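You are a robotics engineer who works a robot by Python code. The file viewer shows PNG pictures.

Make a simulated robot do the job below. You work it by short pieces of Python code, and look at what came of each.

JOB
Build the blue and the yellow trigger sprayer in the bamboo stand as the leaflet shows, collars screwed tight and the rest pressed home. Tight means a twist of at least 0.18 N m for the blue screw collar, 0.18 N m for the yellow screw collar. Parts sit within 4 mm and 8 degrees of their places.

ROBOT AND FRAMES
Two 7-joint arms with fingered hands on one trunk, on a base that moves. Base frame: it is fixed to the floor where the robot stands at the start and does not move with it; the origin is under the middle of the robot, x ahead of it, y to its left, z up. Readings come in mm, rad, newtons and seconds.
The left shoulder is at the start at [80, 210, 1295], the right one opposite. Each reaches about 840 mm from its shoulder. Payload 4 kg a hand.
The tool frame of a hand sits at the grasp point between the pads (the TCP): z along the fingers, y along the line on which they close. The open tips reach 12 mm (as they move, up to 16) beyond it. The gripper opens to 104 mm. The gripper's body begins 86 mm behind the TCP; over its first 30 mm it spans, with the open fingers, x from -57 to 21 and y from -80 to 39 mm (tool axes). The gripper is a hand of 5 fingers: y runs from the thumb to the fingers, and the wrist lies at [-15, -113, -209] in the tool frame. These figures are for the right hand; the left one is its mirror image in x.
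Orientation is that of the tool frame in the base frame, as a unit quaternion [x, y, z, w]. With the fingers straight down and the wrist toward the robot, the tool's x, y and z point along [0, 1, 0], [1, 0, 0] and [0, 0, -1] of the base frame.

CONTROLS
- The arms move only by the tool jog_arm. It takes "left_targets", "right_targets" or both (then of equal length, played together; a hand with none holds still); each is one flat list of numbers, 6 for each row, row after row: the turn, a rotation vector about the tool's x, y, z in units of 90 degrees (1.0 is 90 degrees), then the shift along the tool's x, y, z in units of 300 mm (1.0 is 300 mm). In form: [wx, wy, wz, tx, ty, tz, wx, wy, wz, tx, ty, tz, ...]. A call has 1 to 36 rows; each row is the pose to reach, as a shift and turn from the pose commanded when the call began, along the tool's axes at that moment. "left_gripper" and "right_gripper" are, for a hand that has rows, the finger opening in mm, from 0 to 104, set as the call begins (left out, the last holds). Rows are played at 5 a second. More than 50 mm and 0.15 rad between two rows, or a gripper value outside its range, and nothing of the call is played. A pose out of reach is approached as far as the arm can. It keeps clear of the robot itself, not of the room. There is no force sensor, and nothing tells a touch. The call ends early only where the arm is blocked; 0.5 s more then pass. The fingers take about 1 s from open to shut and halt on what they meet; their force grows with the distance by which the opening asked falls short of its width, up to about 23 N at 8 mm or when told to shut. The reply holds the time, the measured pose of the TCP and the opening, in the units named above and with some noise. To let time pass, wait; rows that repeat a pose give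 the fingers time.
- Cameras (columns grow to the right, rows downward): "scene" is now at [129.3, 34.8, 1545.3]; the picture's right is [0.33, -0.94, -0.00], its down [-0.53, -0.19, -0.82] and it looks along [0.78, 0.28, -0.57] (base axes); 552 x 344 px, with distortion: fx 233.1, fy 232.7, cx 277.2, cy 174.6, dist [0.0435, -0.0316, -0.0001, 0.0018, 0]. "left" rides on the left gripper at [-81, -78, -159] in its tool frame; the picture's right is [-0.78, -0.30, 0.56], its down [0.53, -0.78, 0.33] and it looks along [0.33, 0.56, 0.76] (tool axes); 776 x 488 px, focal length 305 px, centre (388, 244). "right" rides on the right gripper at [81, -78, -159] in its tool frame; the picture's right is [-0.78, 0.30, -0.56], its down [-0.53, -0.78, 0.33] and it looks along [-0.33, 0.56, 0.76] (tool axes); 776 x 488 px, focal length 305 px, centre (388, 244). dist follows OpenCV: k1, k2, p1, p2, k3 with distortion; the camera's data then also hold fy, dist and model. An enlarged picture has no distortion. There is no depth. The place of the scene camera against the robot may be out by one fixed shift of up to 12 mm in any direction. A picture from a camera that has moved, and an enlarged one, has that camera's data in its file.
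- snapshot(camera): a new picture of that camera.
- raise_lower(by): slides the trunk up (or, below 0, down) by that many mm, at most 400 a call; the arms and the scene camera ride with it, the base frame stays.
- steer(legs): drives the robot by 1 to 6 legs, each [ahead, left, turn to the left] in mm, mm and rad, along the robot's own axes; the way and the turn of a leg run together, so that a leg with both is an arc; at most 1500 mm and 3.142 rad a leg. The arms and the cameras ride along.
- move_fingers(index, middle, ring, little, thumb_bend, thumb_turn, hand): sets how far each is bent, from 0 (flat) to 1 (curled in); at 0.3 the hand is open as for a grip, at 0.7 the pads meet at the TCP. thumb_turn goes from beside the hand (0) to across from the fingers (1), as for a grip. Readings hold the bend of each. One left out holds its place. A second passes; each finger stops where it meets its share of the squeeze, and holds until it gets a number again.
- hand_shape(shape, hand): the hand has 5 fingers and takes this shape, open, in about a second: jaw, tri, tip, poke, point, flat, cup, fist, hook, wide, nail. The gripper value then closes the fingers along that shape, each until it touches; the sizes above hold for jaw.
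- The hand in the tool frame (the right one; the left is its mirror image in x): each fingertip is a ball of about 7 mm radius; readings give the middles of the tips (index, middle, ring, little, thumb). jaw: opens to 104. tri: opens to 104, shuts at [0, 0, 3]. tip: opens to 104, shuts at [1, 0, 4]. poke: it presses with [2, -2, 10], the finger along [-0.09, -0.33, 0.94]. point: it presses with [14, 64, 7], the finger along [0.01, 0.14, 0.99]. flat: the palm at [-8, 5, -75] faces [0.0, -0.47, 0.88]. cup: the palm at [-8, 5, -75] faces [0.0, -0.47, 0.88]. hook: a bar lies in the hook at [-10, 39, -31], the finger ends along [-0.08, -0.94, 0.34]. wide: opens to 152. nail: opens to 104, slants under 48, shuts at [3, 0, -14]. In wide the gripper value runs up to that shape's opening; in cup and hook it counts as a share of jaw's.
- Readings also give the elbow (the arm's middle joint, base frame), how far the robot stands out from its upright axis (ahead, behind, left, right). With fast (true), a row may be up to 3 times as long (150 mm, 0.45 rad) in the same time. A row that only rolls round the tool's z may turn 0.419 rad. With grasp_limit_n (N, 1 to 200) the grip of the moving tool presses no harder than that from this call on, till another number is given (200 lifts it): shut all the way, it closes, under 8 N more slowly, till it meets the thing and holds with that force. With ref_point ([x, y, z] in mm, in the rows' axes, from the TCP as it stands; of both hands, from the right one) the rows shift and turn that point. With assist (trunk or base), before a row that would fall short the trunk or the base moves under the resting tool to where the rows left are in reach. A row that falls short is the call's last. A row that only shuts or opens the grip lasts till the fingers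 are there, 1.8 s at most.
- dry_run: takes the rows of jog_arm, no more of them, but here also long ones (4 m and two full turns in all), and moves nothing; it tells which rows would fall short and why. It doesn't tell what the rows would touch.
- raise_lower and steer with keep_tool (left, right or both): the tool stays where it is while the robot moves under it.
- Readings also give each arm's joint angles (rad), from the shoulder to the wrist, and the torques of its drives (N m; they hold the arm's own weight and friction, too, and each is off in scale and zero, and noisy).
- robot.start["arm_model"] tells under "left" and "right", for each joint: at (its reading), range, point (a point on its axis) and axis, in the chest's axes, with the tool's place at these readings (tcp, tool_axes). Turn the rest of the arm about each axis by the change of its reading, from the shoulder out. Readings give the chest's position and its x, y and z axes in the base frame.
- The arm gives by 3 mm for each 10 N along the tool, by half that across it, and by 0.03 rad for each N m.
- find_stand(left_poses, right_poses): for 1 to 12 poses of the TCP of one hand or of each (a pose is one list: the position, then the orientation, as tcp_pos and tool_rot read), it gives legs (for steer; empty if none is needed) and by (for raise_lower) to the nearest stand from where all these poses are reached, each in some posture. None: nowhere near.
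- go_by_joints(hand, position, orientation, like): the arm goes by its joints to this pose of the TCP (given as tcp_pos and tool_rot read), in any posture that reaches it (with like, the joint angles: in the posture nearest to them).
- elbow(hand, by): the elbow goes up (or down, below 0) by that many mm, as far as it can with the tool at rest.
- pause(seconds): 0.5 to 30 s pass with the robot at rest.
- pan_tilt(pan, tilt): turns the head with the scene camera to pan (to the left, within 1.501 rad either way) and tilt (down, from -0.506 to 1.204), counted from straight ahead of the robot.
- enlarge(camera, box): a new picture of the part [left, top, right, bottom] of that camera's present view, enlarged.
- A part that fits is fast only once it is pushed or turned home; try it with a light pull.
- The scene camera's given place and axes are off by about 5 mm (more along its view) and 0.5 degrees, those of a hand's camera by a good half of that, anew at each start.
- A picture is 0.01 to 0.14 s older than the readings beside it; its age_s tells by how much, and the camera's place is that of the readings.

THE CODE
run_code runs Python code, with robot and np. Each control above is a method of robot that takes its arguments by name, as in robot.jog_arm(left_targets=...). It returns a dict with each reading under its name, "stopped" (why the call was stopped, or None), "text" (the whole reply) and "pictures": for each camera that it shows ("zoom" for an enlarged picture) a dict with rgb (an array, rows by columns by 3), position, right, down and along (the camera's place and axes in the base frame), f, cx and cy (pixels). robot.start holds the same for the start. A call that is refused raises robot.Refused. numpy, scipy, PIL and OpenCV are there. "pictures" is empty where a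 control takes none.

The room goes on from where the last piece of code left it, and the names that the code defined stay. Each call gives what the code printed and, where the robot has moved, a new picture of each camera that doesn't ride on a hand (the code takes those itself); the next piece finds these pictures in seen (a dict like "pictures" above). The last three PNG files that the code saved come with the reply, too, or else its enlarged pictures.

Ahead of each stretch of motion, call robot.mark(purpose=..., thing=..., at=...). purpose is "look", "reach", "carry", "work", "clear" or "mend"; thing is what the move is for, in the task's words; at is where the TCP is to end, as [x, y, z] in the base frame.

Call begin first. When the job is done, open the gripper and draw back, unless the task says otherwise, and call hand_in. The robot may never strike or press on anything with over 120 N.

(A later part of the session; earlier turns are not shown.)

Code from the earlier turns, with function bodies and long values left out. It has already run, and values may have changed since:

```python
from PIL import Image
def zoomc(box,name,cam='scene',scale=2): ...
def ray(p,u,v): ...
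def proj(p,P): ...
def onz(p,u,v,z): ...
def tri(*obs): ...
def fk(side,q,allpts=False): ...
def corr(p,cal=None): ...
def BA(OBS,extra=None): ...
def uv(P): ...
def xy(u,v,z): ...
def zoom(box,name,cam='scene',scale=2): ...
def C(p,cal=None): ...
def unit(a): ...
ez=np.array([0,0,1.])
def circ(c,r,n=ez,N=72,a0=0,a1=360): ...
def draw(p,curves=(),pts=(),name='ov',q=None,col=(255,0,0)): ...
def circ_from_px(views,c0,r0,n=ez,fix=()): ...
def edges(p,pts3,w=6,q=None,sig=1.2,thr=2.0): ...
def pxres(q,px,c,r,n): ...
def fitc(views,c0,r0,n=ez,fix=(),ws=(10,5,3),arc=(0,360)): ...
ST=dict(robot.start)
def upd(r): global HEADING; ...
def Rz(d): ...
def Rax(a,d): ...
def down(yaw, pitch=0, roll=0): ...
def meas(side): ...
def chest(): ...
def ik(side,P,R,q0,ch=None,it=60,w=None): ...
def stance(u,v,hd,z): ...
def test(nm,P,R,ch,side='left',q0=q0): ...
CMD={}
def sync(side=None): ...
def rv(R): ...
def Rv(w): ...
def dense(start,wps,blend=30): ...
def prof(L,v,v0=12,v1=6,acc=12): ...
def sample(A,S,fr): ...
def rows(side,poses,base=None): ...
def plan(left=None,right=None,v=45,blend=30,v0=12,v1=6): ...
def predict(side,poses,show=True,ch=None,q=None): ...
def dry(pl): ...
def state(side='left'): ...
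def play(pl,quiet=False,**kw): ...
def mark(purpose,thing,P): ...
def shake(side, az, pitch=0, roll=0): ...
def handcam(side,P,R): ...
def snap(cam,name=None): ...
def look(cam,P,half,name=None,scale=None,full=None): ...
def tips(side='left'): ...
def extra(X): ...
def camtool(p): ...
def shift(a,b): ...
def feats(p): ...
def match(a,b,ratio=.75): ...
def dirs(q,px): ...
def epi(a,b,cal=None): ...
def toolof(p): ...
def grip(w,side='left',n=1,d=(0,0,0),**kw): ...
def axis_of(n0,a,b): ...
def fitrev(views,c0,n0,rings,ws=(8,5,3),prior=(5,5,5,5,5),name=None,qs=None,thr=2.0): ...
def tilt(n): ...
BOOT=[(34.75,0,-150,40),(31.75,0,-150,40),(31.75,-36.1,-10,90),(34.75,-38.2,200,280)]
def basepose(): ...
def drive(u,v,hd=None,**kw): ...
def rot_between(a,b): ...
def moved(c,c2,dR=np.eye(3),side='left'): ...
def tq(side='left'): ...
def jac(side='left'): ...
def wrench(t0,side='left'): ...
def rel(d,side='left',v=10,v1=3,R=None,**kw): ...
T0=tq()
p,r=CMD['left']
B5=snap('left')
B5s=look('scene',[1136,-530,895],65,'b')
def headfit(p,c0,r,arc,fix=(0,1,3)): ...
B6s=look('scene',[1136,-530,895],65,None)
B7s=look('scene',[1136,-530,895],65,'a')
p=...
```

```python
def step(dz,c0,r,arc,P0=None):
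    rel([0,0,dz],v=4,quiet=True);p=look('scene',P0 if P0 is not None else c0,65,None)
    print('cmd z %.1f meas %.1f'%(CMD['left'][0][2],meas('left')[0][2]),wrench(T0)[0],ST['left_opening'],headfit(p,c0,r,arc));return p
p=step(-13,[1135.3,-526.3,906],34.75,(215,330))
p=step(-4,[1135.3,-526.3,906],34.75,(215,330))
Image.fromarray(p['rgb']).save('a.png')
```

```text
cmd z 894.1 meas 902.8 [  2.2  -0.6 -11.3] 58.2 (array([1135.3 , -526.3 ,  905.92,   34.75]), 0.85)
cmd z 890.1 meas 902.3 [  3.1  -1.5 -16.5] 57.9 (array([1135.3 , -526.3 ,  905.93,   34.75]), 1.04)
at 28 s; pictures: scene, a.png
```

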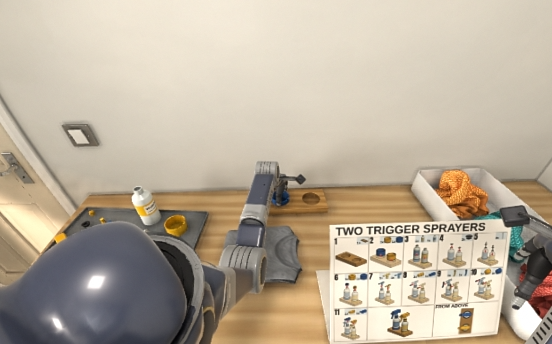

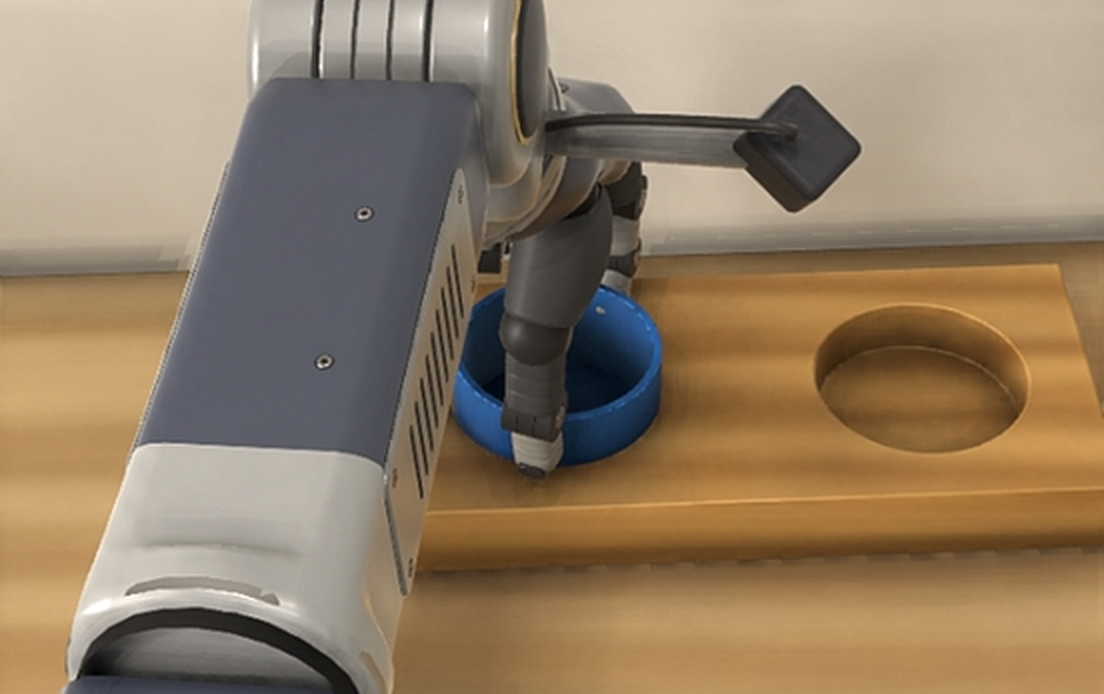

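```python
p=step(17,[1135.3,-526.3,906],34.75,(215,330))
print(fitc([p],[1135.5,-650,886],35.7,fix=(2,3))[:2],wrench(T0))
Image.fromarray(p['rgb']).save('a.png')
```

```text
cmd z 907.1 meas 908.4 [-1.1  0.   0.4] 57.9 (array([1135.3 , -526.3 ,  909.26,   34.75]), 0.2)
(array([1136.  , -649.95,  886.  ,   35.7 ]), 0.23) (array([-1.1,  0. ,  0.4]), array([-3.09,  1.24,  0.32, -0.29, -0.43, -0.01]), array([ 0.05, -0.57,  0.36,  0.1 ,  0.08, -0.17,  0.03]))
at 29 s; pictures: scene, a.png
```

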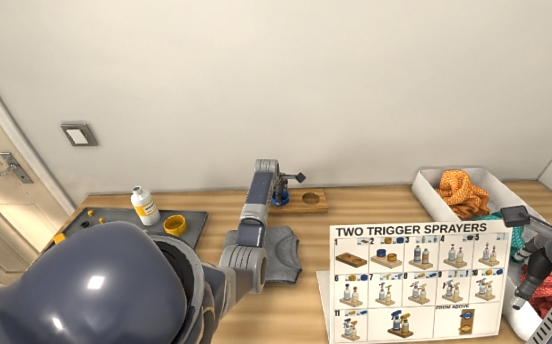

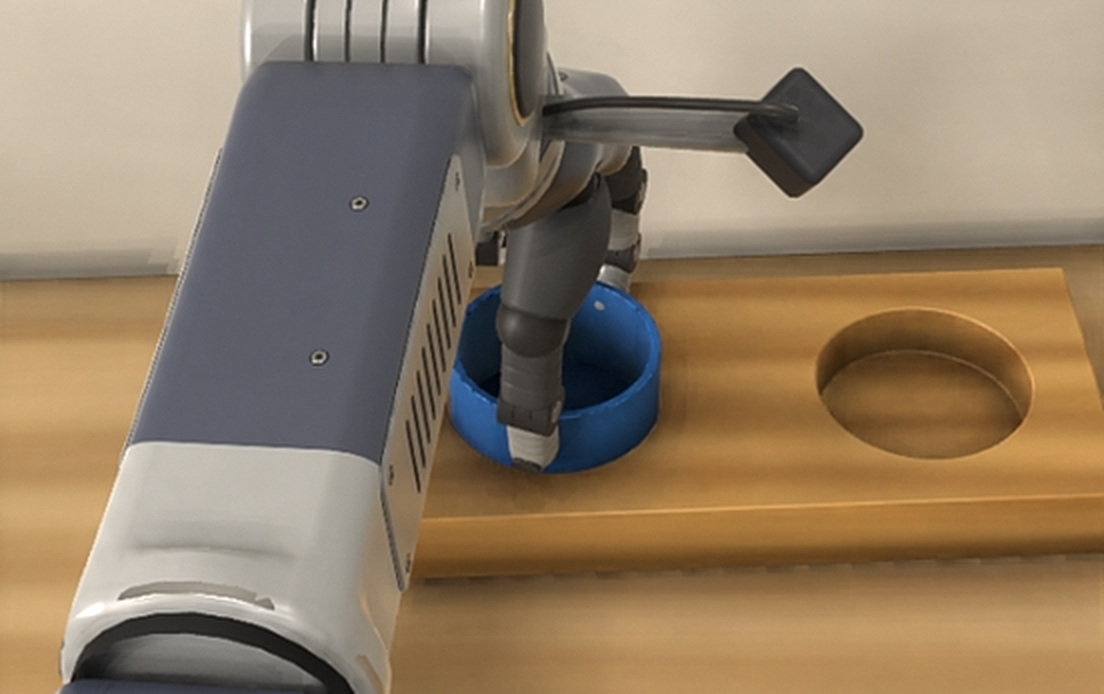

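```python
a=([1135.3,-526.3,906],34.75,(215,330))
p=step(-21,*a)
p=step(-4,*a)
p=step(-4,*a);print(wrench(T0),ST['left_fingertips'])
Image.fromarray(p['rgb']).save('a.png')
z=look('left',[1136,-530,895],65,'b')
```

```text
cmd z 886.1 meas 901.3 [  4.5  -1.  -20.9] 57.4 (array([1135.3 , -526.3 ,  905.34,   34.75]), 0.5)
cmd z 882.1 meas 900.3 [  4.8  -0.5 -26.3] 57.3 (array([1135.3 , -526.3 ,  905.42,   34.75]), 0.4)
cmd z 878.1 meas 899.9 [  6.6  -1.  -30.2] 57.5 (array([1135.3 , -526.3 ,  905.38,   34.75]), 0.54)
(array([  6.6,  -1. , -30.2]), array([  8.23,  -1.12, -30.34,   0.  ,   0.34,  -0.11]), array([  0.48, -15.84,   0.26, -11.41,  -0.85,  -2.1 ,  -0.27])) [[-8.3, 32.8, 3.8], [9.0, 34.2, 2.8], [25.0, -4.8, -66.4], [36.7, -6.2, -70.8], [1.4, -42.9, 3.2]]
at 32 s; pictures: scene, a.png, b.png
```

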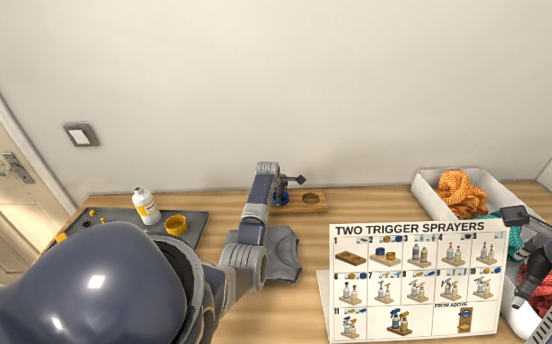

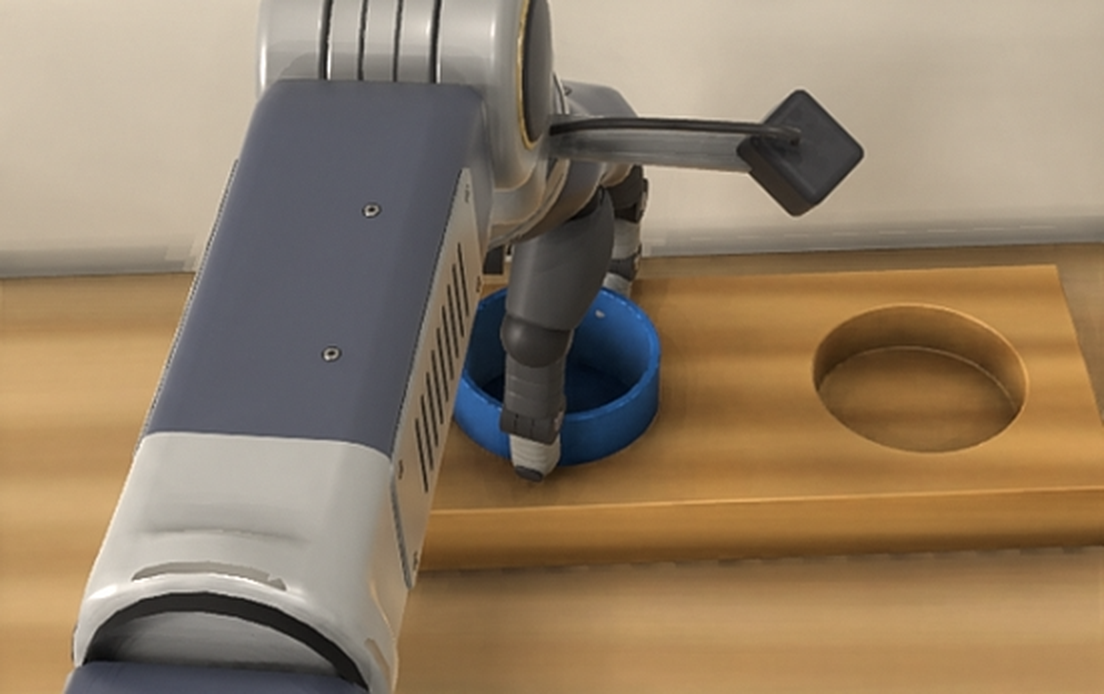

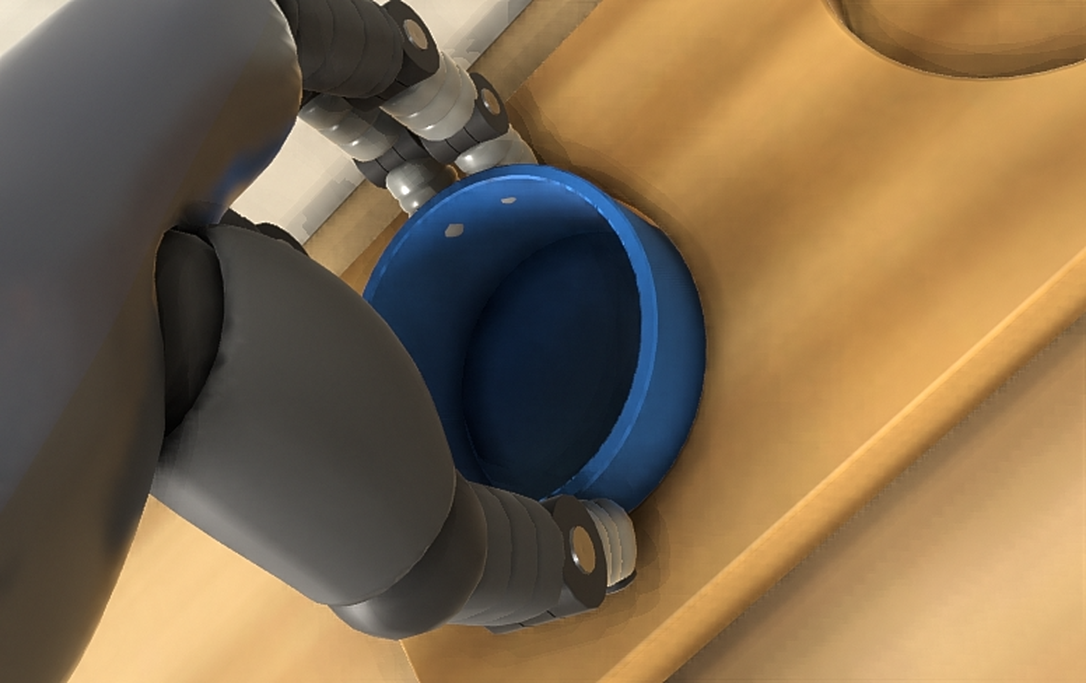

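```python
p=step(26.5,*a)
p=step(2.5,*a);print(wrench(T0),fitc([p],[1135.5,-650,886],35.7,fix=(2,3))[:2])
Image.fromarray(p['rgb']).save('a.png')
```

```text
cmd z 904.6 meas 904.5 [-1.6  0.6  0.9] 56.8 (array([1135.3 , -526.3 ,  905.96,   34.75]), 1.43)
cmd z 907.1 meas 907.9 [-1.2  0.3  0.8] 56.8 (array([1135.3 , -526.3 ,  908.11,   34.75]), 1.2)
(array([-1.2,  0.3,  0.8]), array([ 0.96,  0.29,  0.79, -0.02,  0.46, -0.08]), array([-0.12,  0.4 ,  0.48,  0.03,  0.02, -0.17,  0.02])) (array([1135.53, -649.65,  886.  ,   35.7 ]), 0.25)
at 34 s; pictures: scene, a.png
```

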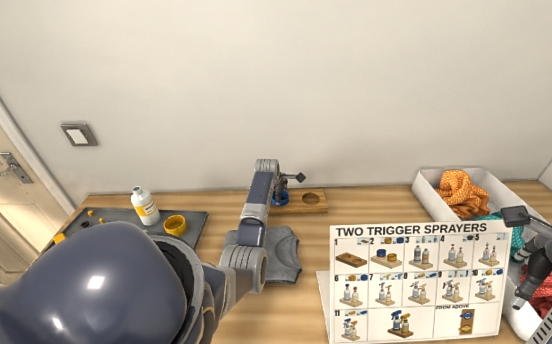

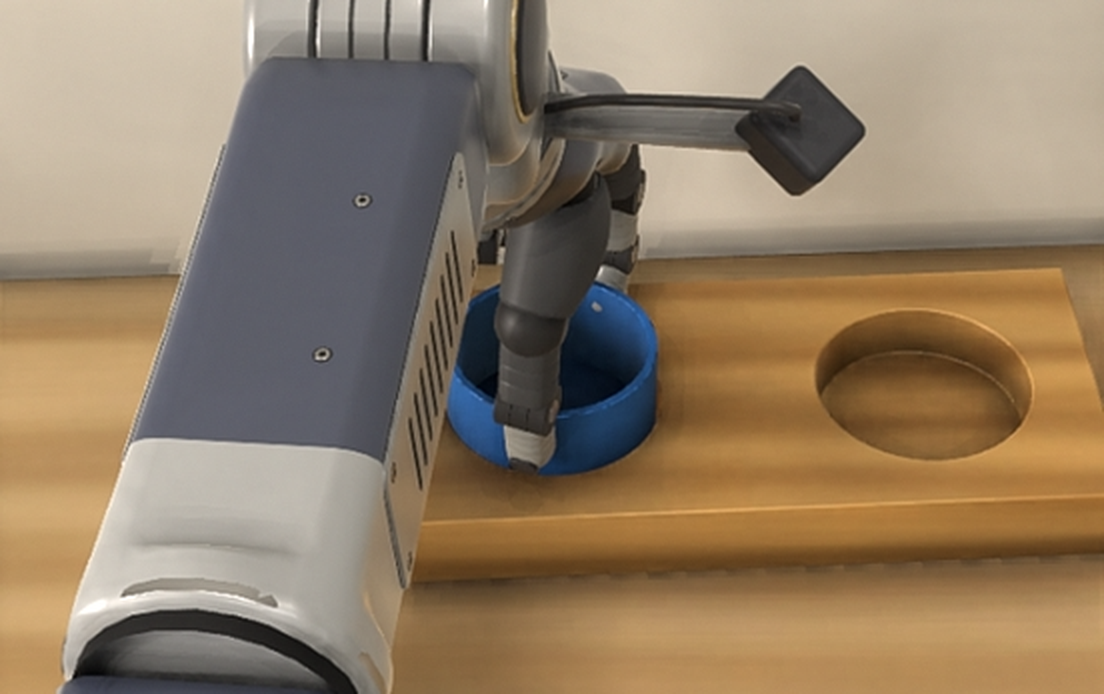

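```python
rel([0,0,-2.5],v=3,quiet=True);T1=tq()
rel([-6,0,0],v=3);print(wrench(T1))
p=look('scene',[1135.3,-526.3,906],65,'a');print(fitc([p],[1135.5,-650,886],35.7,fix=(2,3))[:2])
print(fitc([p],[1132,-526.3,906],34.75,fix=(2,3),ws=(8,4,3),arc=(200,340))[:2])
```

```text
t 36.5 left tcp [1130.2 -527.1  904.3] meas-cmd [ 0.7  0.3 -0.3] rot [ 0.17 -0.06  0.05] open 56.8 q [0.511, 0.771, 0.108, 0.906, -0.01, -1.035, -0.082] elb [ 729. -424. 1069.] chest z 1294.9
(array([ 1.1, -1.3,  1.1]), array([ 4.01, -2.64,  1.17,  0.32,  0.63,  0.16]), array([-0.75,  1.78, -0.24,  0.46,  0.21,  0.38,  0.17]))
(array([1132.45, -648.29,  886.  ,   35.7 ]), 0.28)
(array([1129.38, -525.38,  906.  ,   34.75]), 0.29)
at 37 s; pictures: scene, a.png
```

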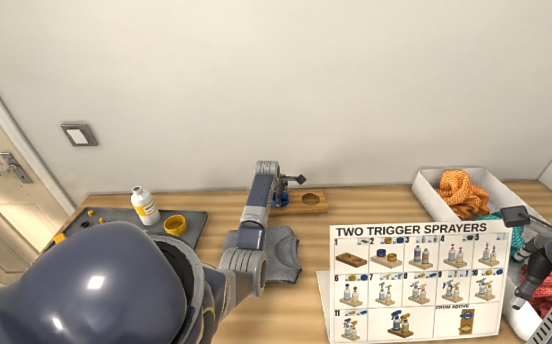

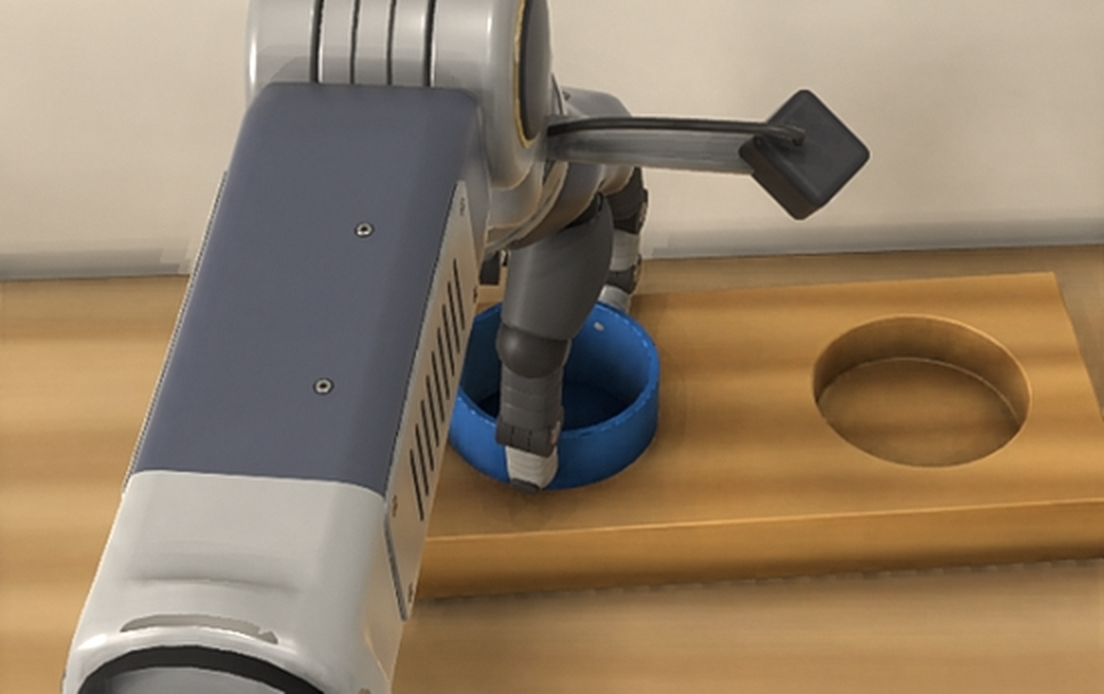

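```python
F1=zoom([190,200,350,300],'a')
q=C(F1)
cv=[np.array([xy_ for xy_ in np.linspace(a_,b_,30)]) for a_,b_ in [([688,-301,856],[688,-539,856]),([797,-301,856],[797,-539,856]),([688,-539,856],[797,-539,856]),([835,-300,856],[835,-600,856]),([1010,-300,856],[1010,-600,856])]]
draw(F1,cv,name='a');
```

```text
at 37 s; pictures: a.png
```

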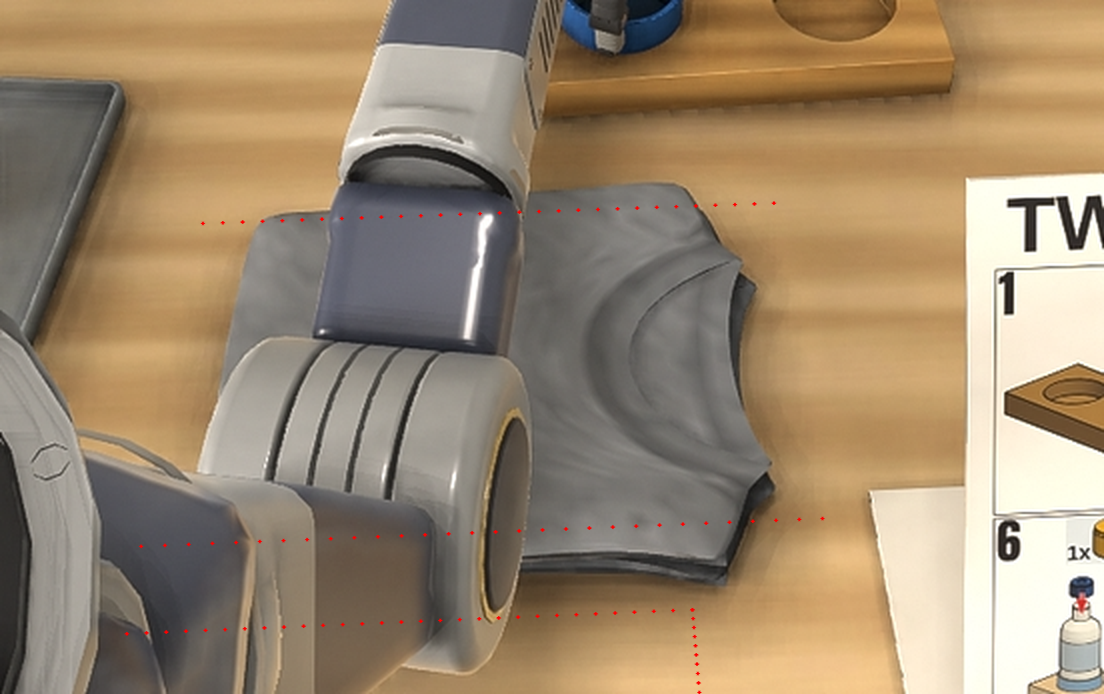

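```python
mark('clear','blue boot',[1130,-560,960])
rel([0,0,-1.2],v=3,quiet=True)
grip(92)
p,r=CMD['left']
mark('reach','bamboo stand',[1131,-586,873])
play(plan(left=[(p+[0,0,35],r),([1128,-586,965],down(0))],v=35,blend=15))
upd(robot.hand_shape(shape='wide',hand='left'));print(ST['left_fingertips'],ST['left_opening'])
D1=snap('left','a');D1z=look('left',[1131,-590,886],130,'b',full=D1)
```

```text
t 38.5 left tcp [1131.5 -527.7  902.6] meas-cmd [ 2.  -0.3 -0.8] rot [ 0.17 -0.06  0.05] open 91.6 q [0.511, 0.771, 0.108, 0.904, -0.01, -1.031, -0.082] elb [ 733. -427. 1065.] chest z 1294.3
t 40.6 left tcp [1129.1 -585.9  964.9] meas-cmd [ 1.1  0.1 -0.1] rot [-0.11 -0.4  -0.27] open 91.1 q [0.351, 0.883, 0.07, 0.918, -0.297, -1.19, 0.398] elb [ 741. -465. 1090.] chest z 1294.3
[[-6.4, 81.6, -14.1], [11.0, 82.6, -12.3], [28.6, 78.2, -13.8], [47.2, 71.3, -29.8], [0.0, -82.5, -14.0]] 151.6
at 42 s; pictures: scene, a.png, b.png
```

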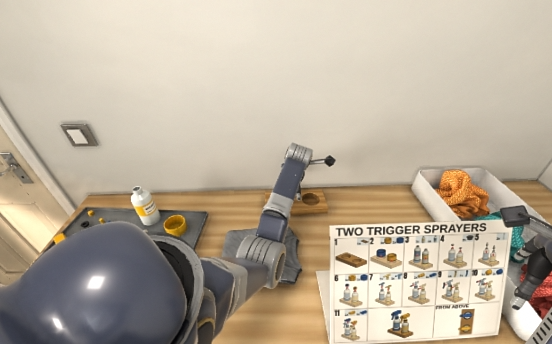

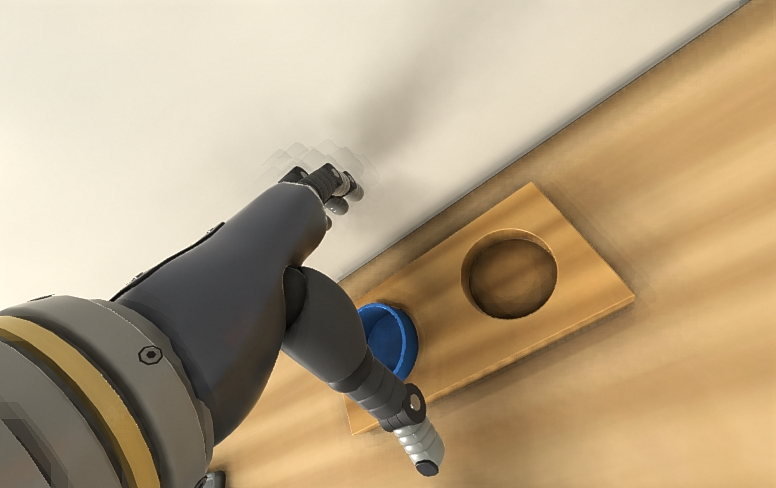

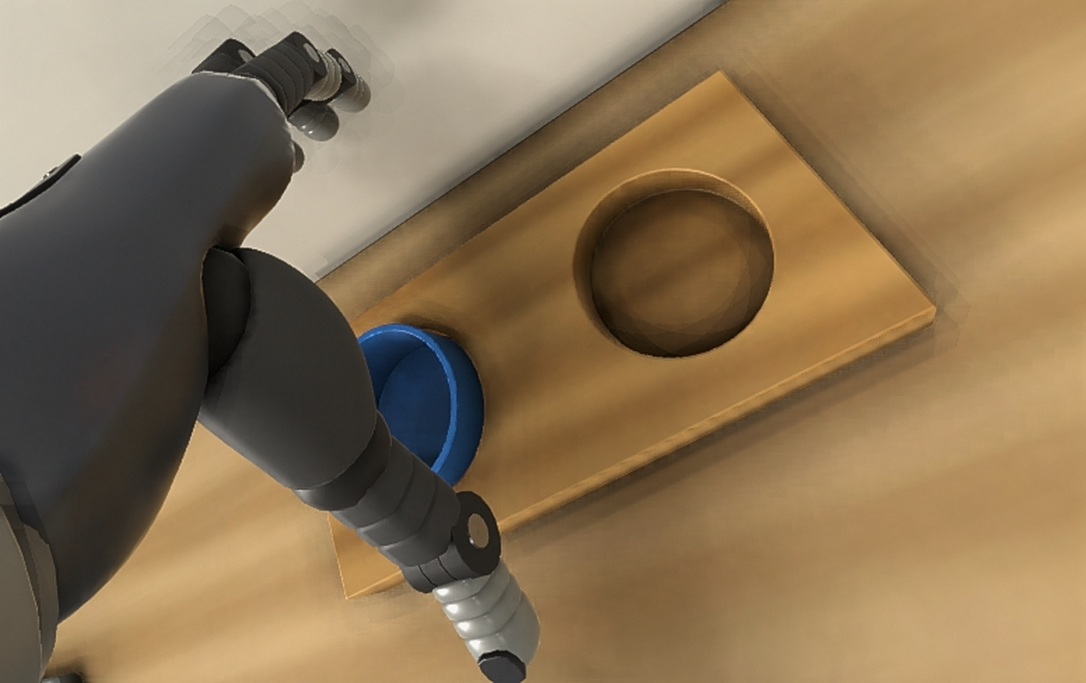

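```python
q=C(D1z);k=[onz(q,u,v,886) for u,v in [(721,70),(936,307),(346,599)]];print(k)
ctr=(k[0]+k[2])/2;d=k[2]-k[1];yaw=np.degrees(np.arctan2(d[1],d[0]))-90;print(ctr,yaw,np.linalg.norm(d),np.linalg.norm(k[0]-k[1]))
print(fitc([D1z],[1135,-647,886],35.7,fix=(2,),ws=(15,8,4))[:2])
sync('left')
g=np.array([ctr[0],ctr[1]-3,871.5])
play(plan(left=[(g+[0,0,45],down(yaw)),(g,down(yaw))],v=25,blend=15),left_gripper=134)
print(ST['left_fingertips'])
T0=tq()
grip(92);print(ST['left_fingertips'],wrench(T0))
D2=snap('left','a')
```

```text
[array([1191.43, -701.9 ,  886.  ]), array([1083.12, -704.93,  886.  ]), array([1075.92, -466.71,  886.  ])]
[1133.68 -584.3   886.  ] 1.7309271130758646 238.3295575018261 108.35418220039763
(array([1135.89, -646.09,  886.  ,   35.71]), 0.2)
t 43.0 left tcp [1132.5 -586.   872.5] meas-cmd [-1.2  1.3  1. ] rot [0.01 0.16 0.36] open 134.3 q [0.358, 0.855, 0.061, 0.656, -0.36, -0.934, 0.541] elb [ 736. -461. 1083.] chest z 1294.3
[[-6.5, 72.2, -6.5], [10.7, 73.9, -4.8], [27.4, 74.9, -9.3], [43.9, 71.2, -29.8], [0.1, -72.6, -6.5]]
t 44.3 left tcp [1130.9 -586.4  874.6] meas-cmd [-2.8  0.9  3.1] rot [ 0.11  0.56 -0.05] open 113.2 q [0.36, 0.859, 0.063, 0.656, -0.353, -0.941, 0.527] elb [ 739. -460. 1084.] chest z 1293.3
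[[-6.1, 60.3, -0.7], [10.5, 59.0, 1.9], [27.8, 58.9, 0.1], [43.7, 55.7, -19.6], [-0.7, -61.1, 0.0]] (array([ 2.7, -1.4, -4.4]), array([ 7.64, -2.61, -5.09,  0.23,  0.94,  0.33]), array([ 0.25, -0.75,  0.6 , -1.36,  0.2 ,  0.14,  0.25]))
at 44 s; pictures: scene, a.png
```

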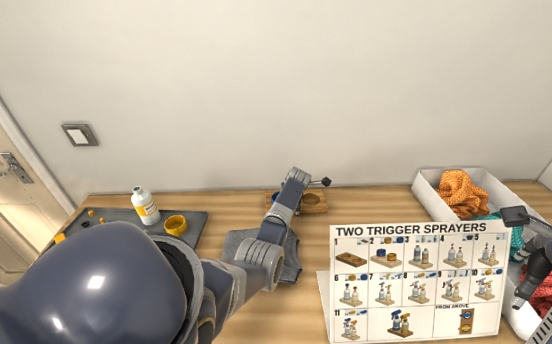

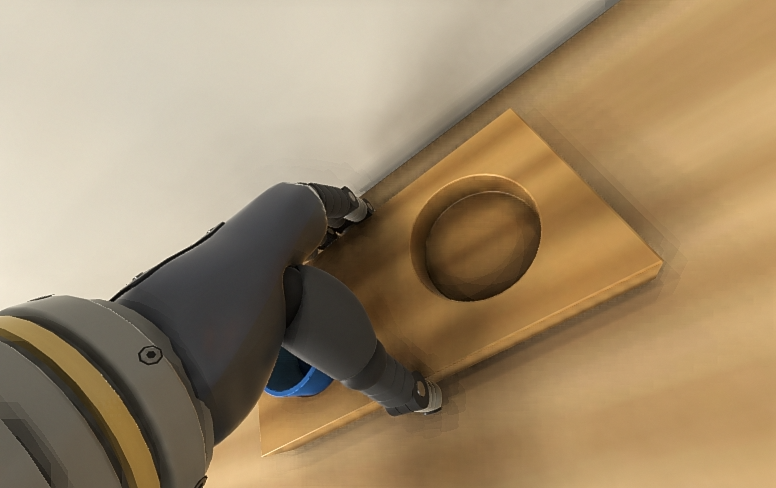

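```python
mark('carry','bamboo stand',[715,-455,872])
rel([-8,0,70],v=20);print(wrench(T0),ST['left_fingertips'])
D3=snap('left','a');D3s=look('scene',[1125,-586,930],160,'b')
```

```text
t 45.8 left tcp [1124.  -588.4  940.8] meas-cmd [-1.6 -1.1 -0.7] rot [0.02 0.32 0.2 ] open 101.8 q [0.339, 0.855, 0.072, 0.883, -0.328, -1.154, 0.464] elb [ 738. -465. 1081.] chest z 1294.0
(array([ 1.4, -0.3,  3. ]), array([10.01, -4.23,  3.49,  0.86,  1.88,  0.38]), array([ 0.23,  3.89, -0.3 ,  0.86, -0.17,  0.57,  0.07])) [[-5.9, 61.5, -0.3], [10.8, 61.2, 3.8], [26.6, 59.5, 1.0], [43.1, 58.1, -19.5], [0.8, -60.8, 0.9]]
at 46 s; pictures: scene, a.png, b.png
```

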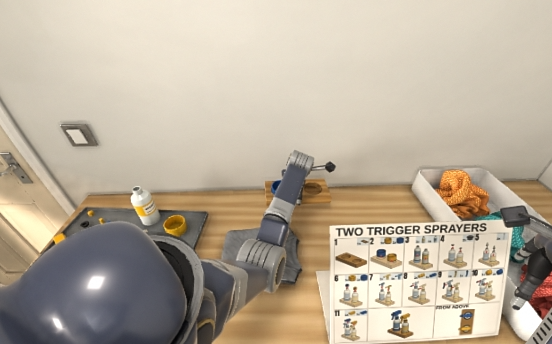

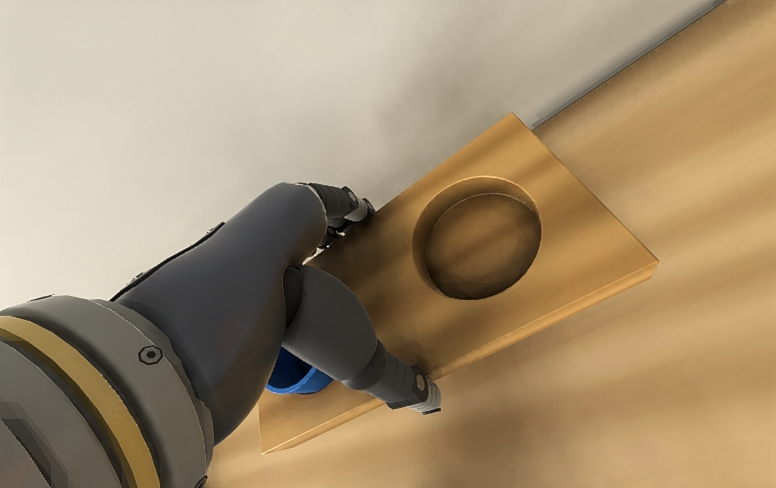

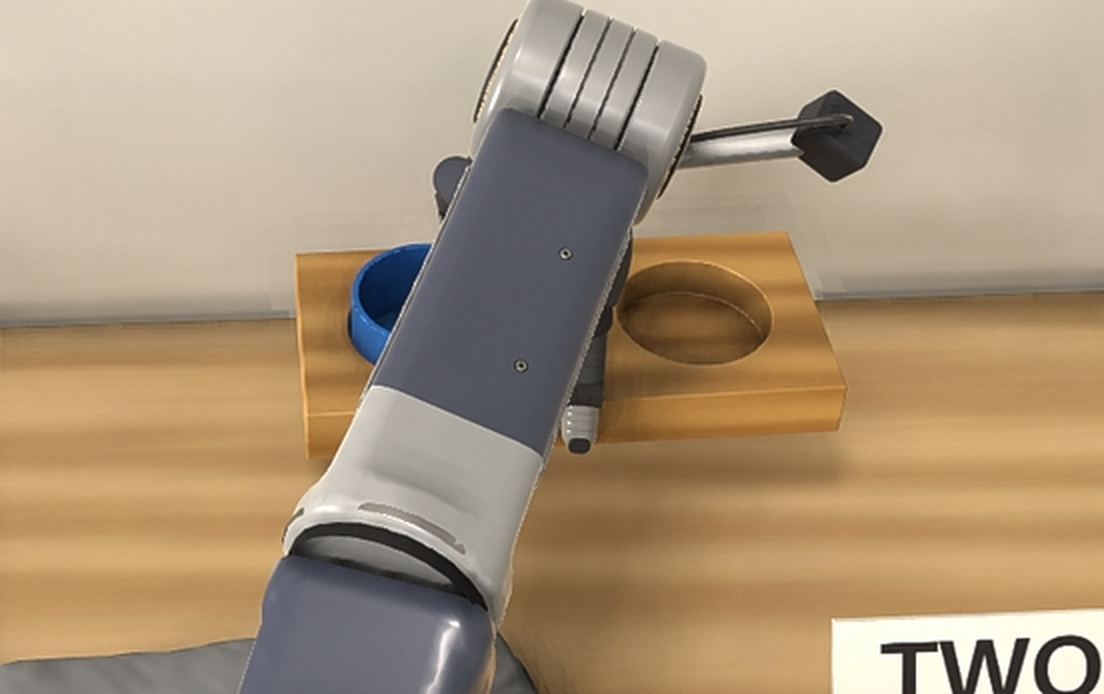

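```python
drive(280,-152,-45)
Ro=shake('right',69);Po=np.array([320,-690,945.])-Ro@[-15,-113,-209];print(Po)
pl=plan(left=[([830,-440,945],down(1)),([715,-455,930],down(0)),([715,-455,882],down(0))],right=[(Po,Ro)],v=35)
predict('left',pl['left']);predict('right',pl['right']);dry(pl)
```

```text
base (array([ 277.76, -149.97,    0.  ]), np.float64(-44.74011577032036)) out [699.0, 270.0, 549.0, 295.0] left [1063.23 -273.65  940.6 ]
[ 500.39 -535.38  960.  ]
  0 err 0 [ 0.32  0.85  0.07  0.9  -0.33 -1.16  0.48] elb [ 673. -153. 1080.] wr [ 942. -268. 1151.]
  4 err 0 [ 0.14  0.7   0.02  1.15 -0.4  -1.32  0.64] elb [ 626. -164. 1051.] wr [ 858. -328. 1152.]
  8 err 0 [-0.07  0.62 -0.04  1.28 -0.48 -1.48  0.86] elb [ 589. -177. 1039.] wr [ 761. -396. 1154.]
  12 err 0 [-0.29  0.54 -0.12  1.38 -0.54 -1.63  1.08] elb [ 552. -177. 1027.] wr [ 652. -434. 1146.]
  16 err 0 [-0.39  0.44 -0.15  1.33 -0.56 -1.58  1.26] elb [ 530. -158. 1015.] wr [ 601. -440. 1091.]
  0 err 0 [-0.46  0.89  0.34  1.64 -0.33 -1.82 -0.04] elb [ 400. -420. 1091.] wr [ 506. -560. 1335.]
  4 err 0 [-0.44  0.76  0.62  1.73  0.04 -1.86 -0.07] elb [ 376. -410. 1066.] wr [ 439. -612. 1280.]
  8 err 0 [-0.43  0.61  0.94  1.65  0.48 -1.9  -0.14] elb [ 346. -397. 1042.] wr [ 376. -662. 1180.]
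  12 err 0 [-0.4   0.5   1.16  1.38  0.81 -1.96 -0.25] elb [ 323. -391. 1028.] wr [ 335. -690. 1052.]
  16 err 0 [-0.24  0.41  1.07  1.04  1.05 -1.99 -0.33] elb [ 293. -399. 1016.] wr [ 320. -690.  945.]
17 rows; every row is in reach
left fingertips at the last pose, as now bent (base frame): [[831.0, -345.0, 879.0], [829.0, -328.0, 878.0], [826.0, -312.0, 880.0], [825.0, -297.0, 902.0], [711.0, -357.0, 882.0]]
right fingertips at the last pose, as now bent (base frame): [[629.0, -467.0, 967.0], [630.0, -466.0, 950.0], [629.0, -470.0, 933.0], [623.0, -488.0, 918.0], [514.0, -442.0, 961.0]]
at 49 s; pictures: scene
```

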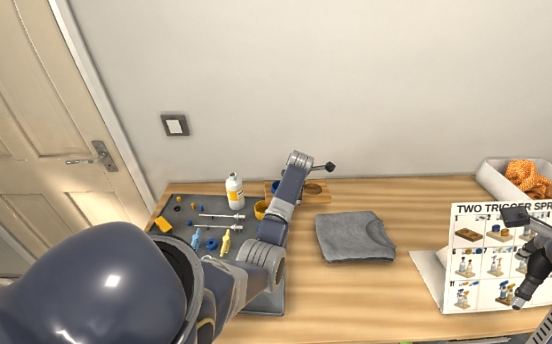

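```python
Ro=shake('right',60);Po=np.array([320,-665,945.])-Ro@[-15,-113,-209];print(Po)
pl=plan(left=[([830,-440,945],down(1)),([715,-455,932],down(0)),([715,-455,879],down(0))],right=[(Po,Ro)],v=35)
play(pl);T0=tq()
upd(robot.pan_tilt(pan=0.33,tilt=0.85))
E1=snap('right','a');E2=snap('left','b')
```

```text
[ 522.36 -540.5   960.  ]
t 53.0 left tcp [ 715.9 -455.   877.7] meas-cmd [ 0.9 -0.  -1.3] rot [ 0.24 -0.1   0.05] open 103.4 q [-0.393, 0.431, -0.141, 1.33, -0.567, -1.573, 1.258] elb [ 529. -159. 1014.] chest z 1293.4
t 53.0 right tcp [ 521.8 -538.9  960.7] meas-cmd [-0.6  1.6  0.7] rot [-0.11  0.04 -0.09] open 103.8 q [-0.475, 0.363, 1.269, 1.159, 1.129, -1.841, -0.295] elb [ 287. -368. 1011.] chest z 1293.4
at 54 s; pictures: scene, a.png, b.png
```

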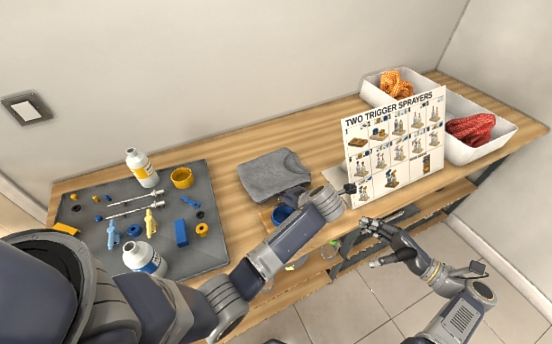

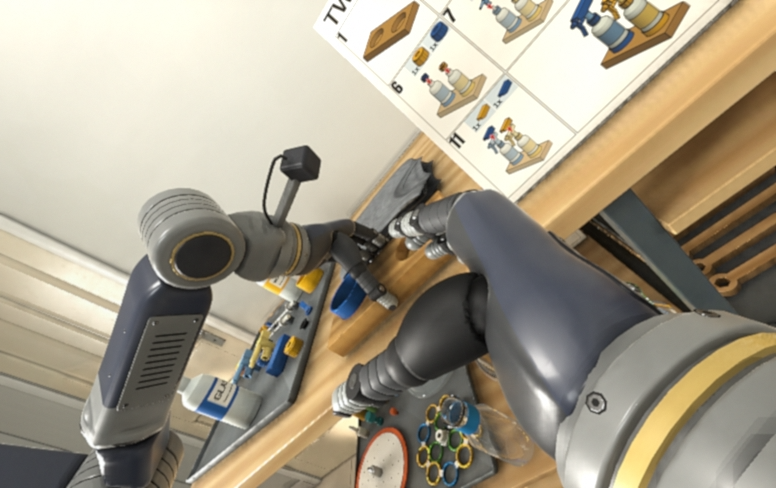

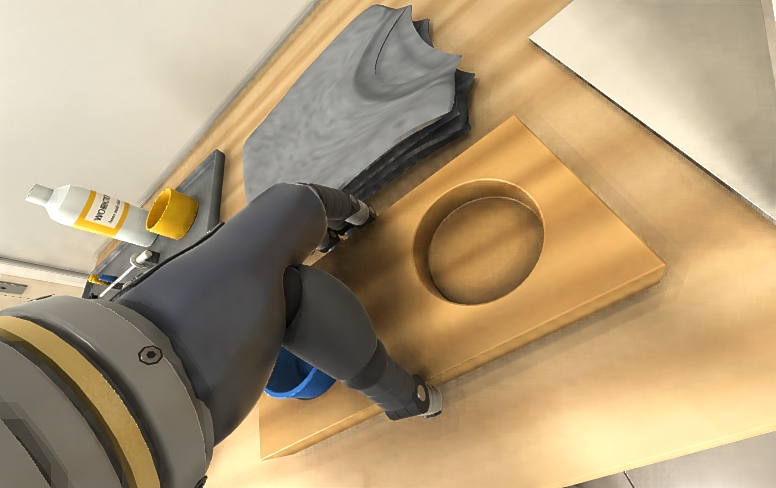

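```python
rel([0,0,-5],v=3);print(wrench(T0))
mark('clear','bamboo stand',[730,-440,950])
grip(132)
G1=look('scene',[1024,-147,890],70,None)
x,e,E=fitc([G1],[1024,-147,901.5],34.75,fix=(2,3),ws=(14,8,4));print(x,e);draw(G1,[circ(x[:3],x[3])],name='a')
OBST={'bbottle':[(734,-13,32,995),(734,-13,15,1021)],'ybottle':[(1073,-39,32,995),(1073,-39,15,1021)]}
def clear(out,sh=None):
    worst=(999,None)
    sh=chest()[0]+chest()[1]@[76.7,209.1,0]
    for i,(q,e,el,wr) in enumerate(out):
        S=[(el,72)]+[(el+(wr-el)*t,52) for t in np.linspace(0,1,8)]+[(el+(sh-el)*t,58) for t in np.linspace(0,1,6)]+[(wr,62)]
        for n,cs in OBST.items():
            for u,v,r,top in cs:
                for P,rr in S:
                    d=np.hypot(max(np.hypot(P[0]-u,P[1]-v)-r,0),max(P[2]-top,0))-rr
                    if d<worst[0]: worst=(round(d),n,i)
    return worst
yb=x[:3].copy();p,r=CMD['left']
pl=plan(left=[(p+[0,0,75],r),([yb[0]-6,yb[1]-4,975],down(-10))])
print(clear(predict('left',pl['left']+[(yb-[0,0,3],down(-10))])))
```

```text
t 55.1 left tcp [ 716.1 -456.9  877.1] meas-cmd [ 1.1 -1.9  3.1] rot [ 0.1  -0.82  0.14] open 103.1 q [-0.394, 0.429, -0.145, 1.318, -0.574, -1.559, 1.271] elb [ 530. -157. 1015.] chest z 1294.9
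(array([-0.3, -0.6, -6.3]), array([-0.22,  0.33, -6.28, -0.21,  0.05, -0.06]), array([ 0.12, -2.82,  0.03, -1.96,  0.81, -0.19,  0.01]))
t 56.5 left tcp [ 716.  -455.5  873. ] meas-cmd [ 1.  -0.5 -1. ] rot [ 0.32 -0.02  0.3 ] open 132.9 q [-0.393, 0.431, -0.141, 1.312, -0.567, -1.557, 1.267] elb [ 530. -157. 1015.] chest z 1294.7
[1023.98 -148.67  901.5    34.75] 2.32
  0 err 0 [-0.39  0.44 -0.14  1.34 -0.56 -1.58  1.24] elb [ 528. -160. 1015.] wr [ 602. -440. 1095.]
  4 err 0 [-0.22  0.42 -0.08  1.61 -0.52 -1.66  0.9 ] elb [ 541. -147. 1013.] wr [ 661. -378. 1163.]
  8 err 0 [ 0.16  0.42  0.1   1.66 -0.28 -1.47  0.35] elb [ 566. -122. 1013.] wr [ 788. -244. 1174.]
  12 err 0 [ 0.46  0.61  0.22  1.41 -0.09 -1.36 -0.07] elb [ 629. -115. 1038.] wr [ 892. -136. 1183.]
  15 err 0 [ 0.51  0.58  0.24  1.19 -0.04 -1.12 -0.14] elb [ 624. -104. 1033.] wr [ 915. -114. 1108.]
(37, 'bbottle', 15)
at 57 s; pictures: scene, a.png
```

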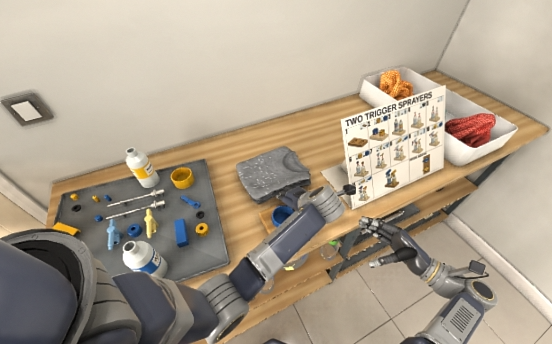

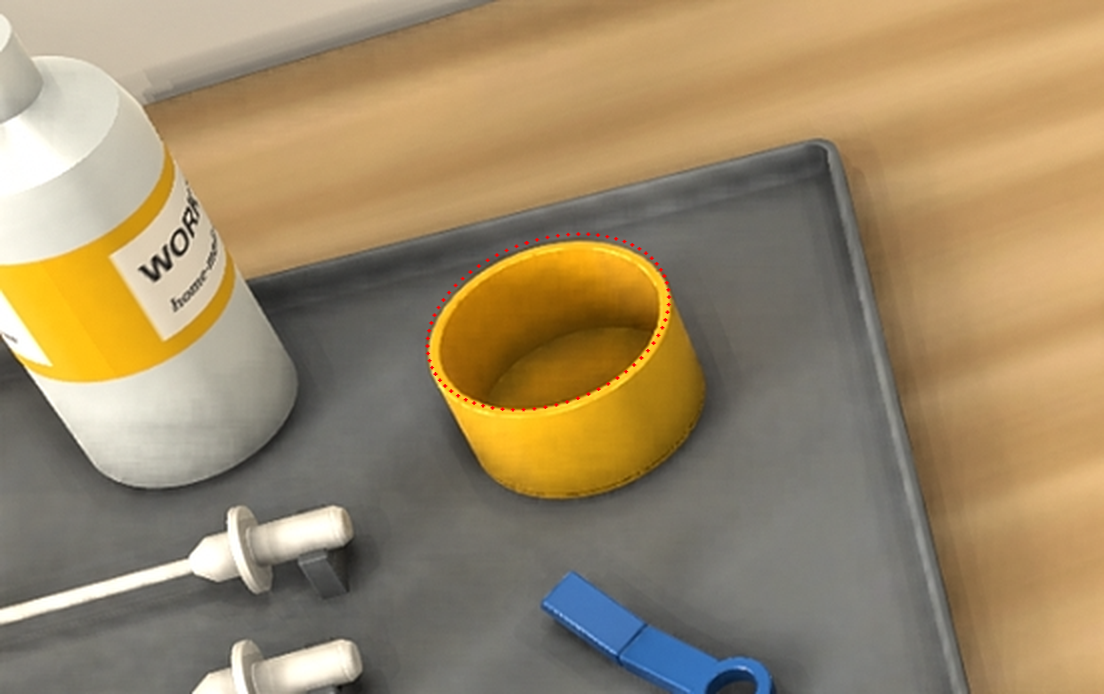

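```python
z=zoom([220,130,340,215],'a');z=snap('left','b')
```

```text
at 57 s; pictures: a.png, b.png
```

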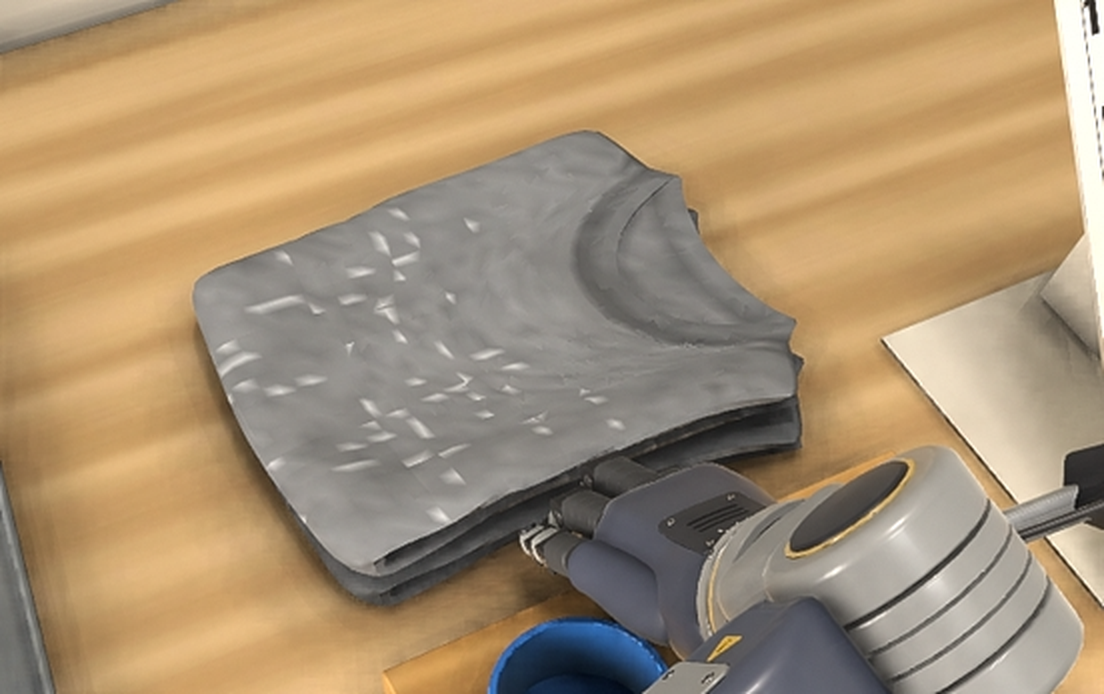

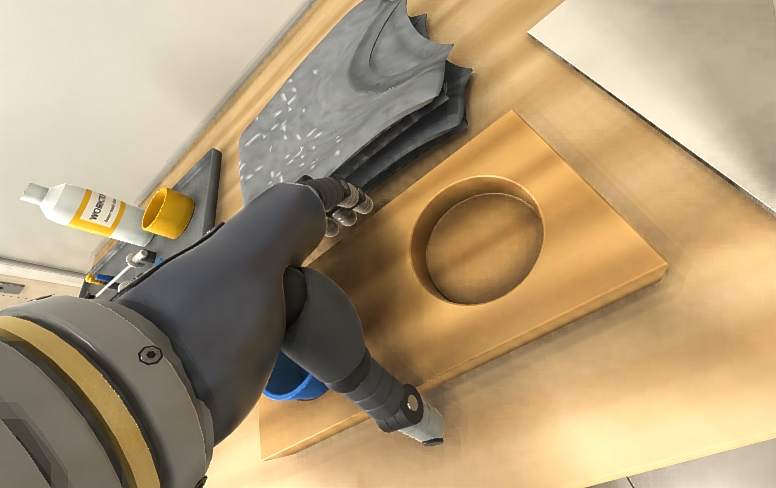

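```python
yb=np.array([1020.5,-148.5,901.5]);p,r=CMD['left']
mark('reach','yellow boot',yb-[0,0,3])
pl=plan(left=[(p+[-7,0,3],r),(p+[-8,0,80],r),([yb[0]-6,yb[1]-4,975],down(-10))],blend=12,v0=6)
play(pl)
upd(robot.hand_shape(shape='tri',hand='left'))
G2=snap('left');G2z=look('left',yb-[0,0,10],55,None,full=G2)
cY,nY,e=fitrev([G2z],yb,ez,BOOT,ws=(25,15,8,4,3),prior=(5,5,.5,.3,.3),name='a');print(cY,tilt(nY),e,toolof(G2)[0])
G2s=look('scene',[715,-455,886],140,'b')
```

```text
t 60.8 left tcp [1014.3 -153.6  974. ] meas-cmd [-0.2 -1.1 -1. ] rot [ 0.07 -0.09  0.08] open 132.9 q [0.487, 0.639, 0.241, 1.377, -0.072, -1.354, -0.126] elb [ 638. -114. 1042.] chest z 1294.8
[1023.39 -146.51  901.53] [ 0.06 -0.16] 0.28 [1013.43 -153.06  974.  ]
at 62 s; pictures: scene, a0.png, b.png
```

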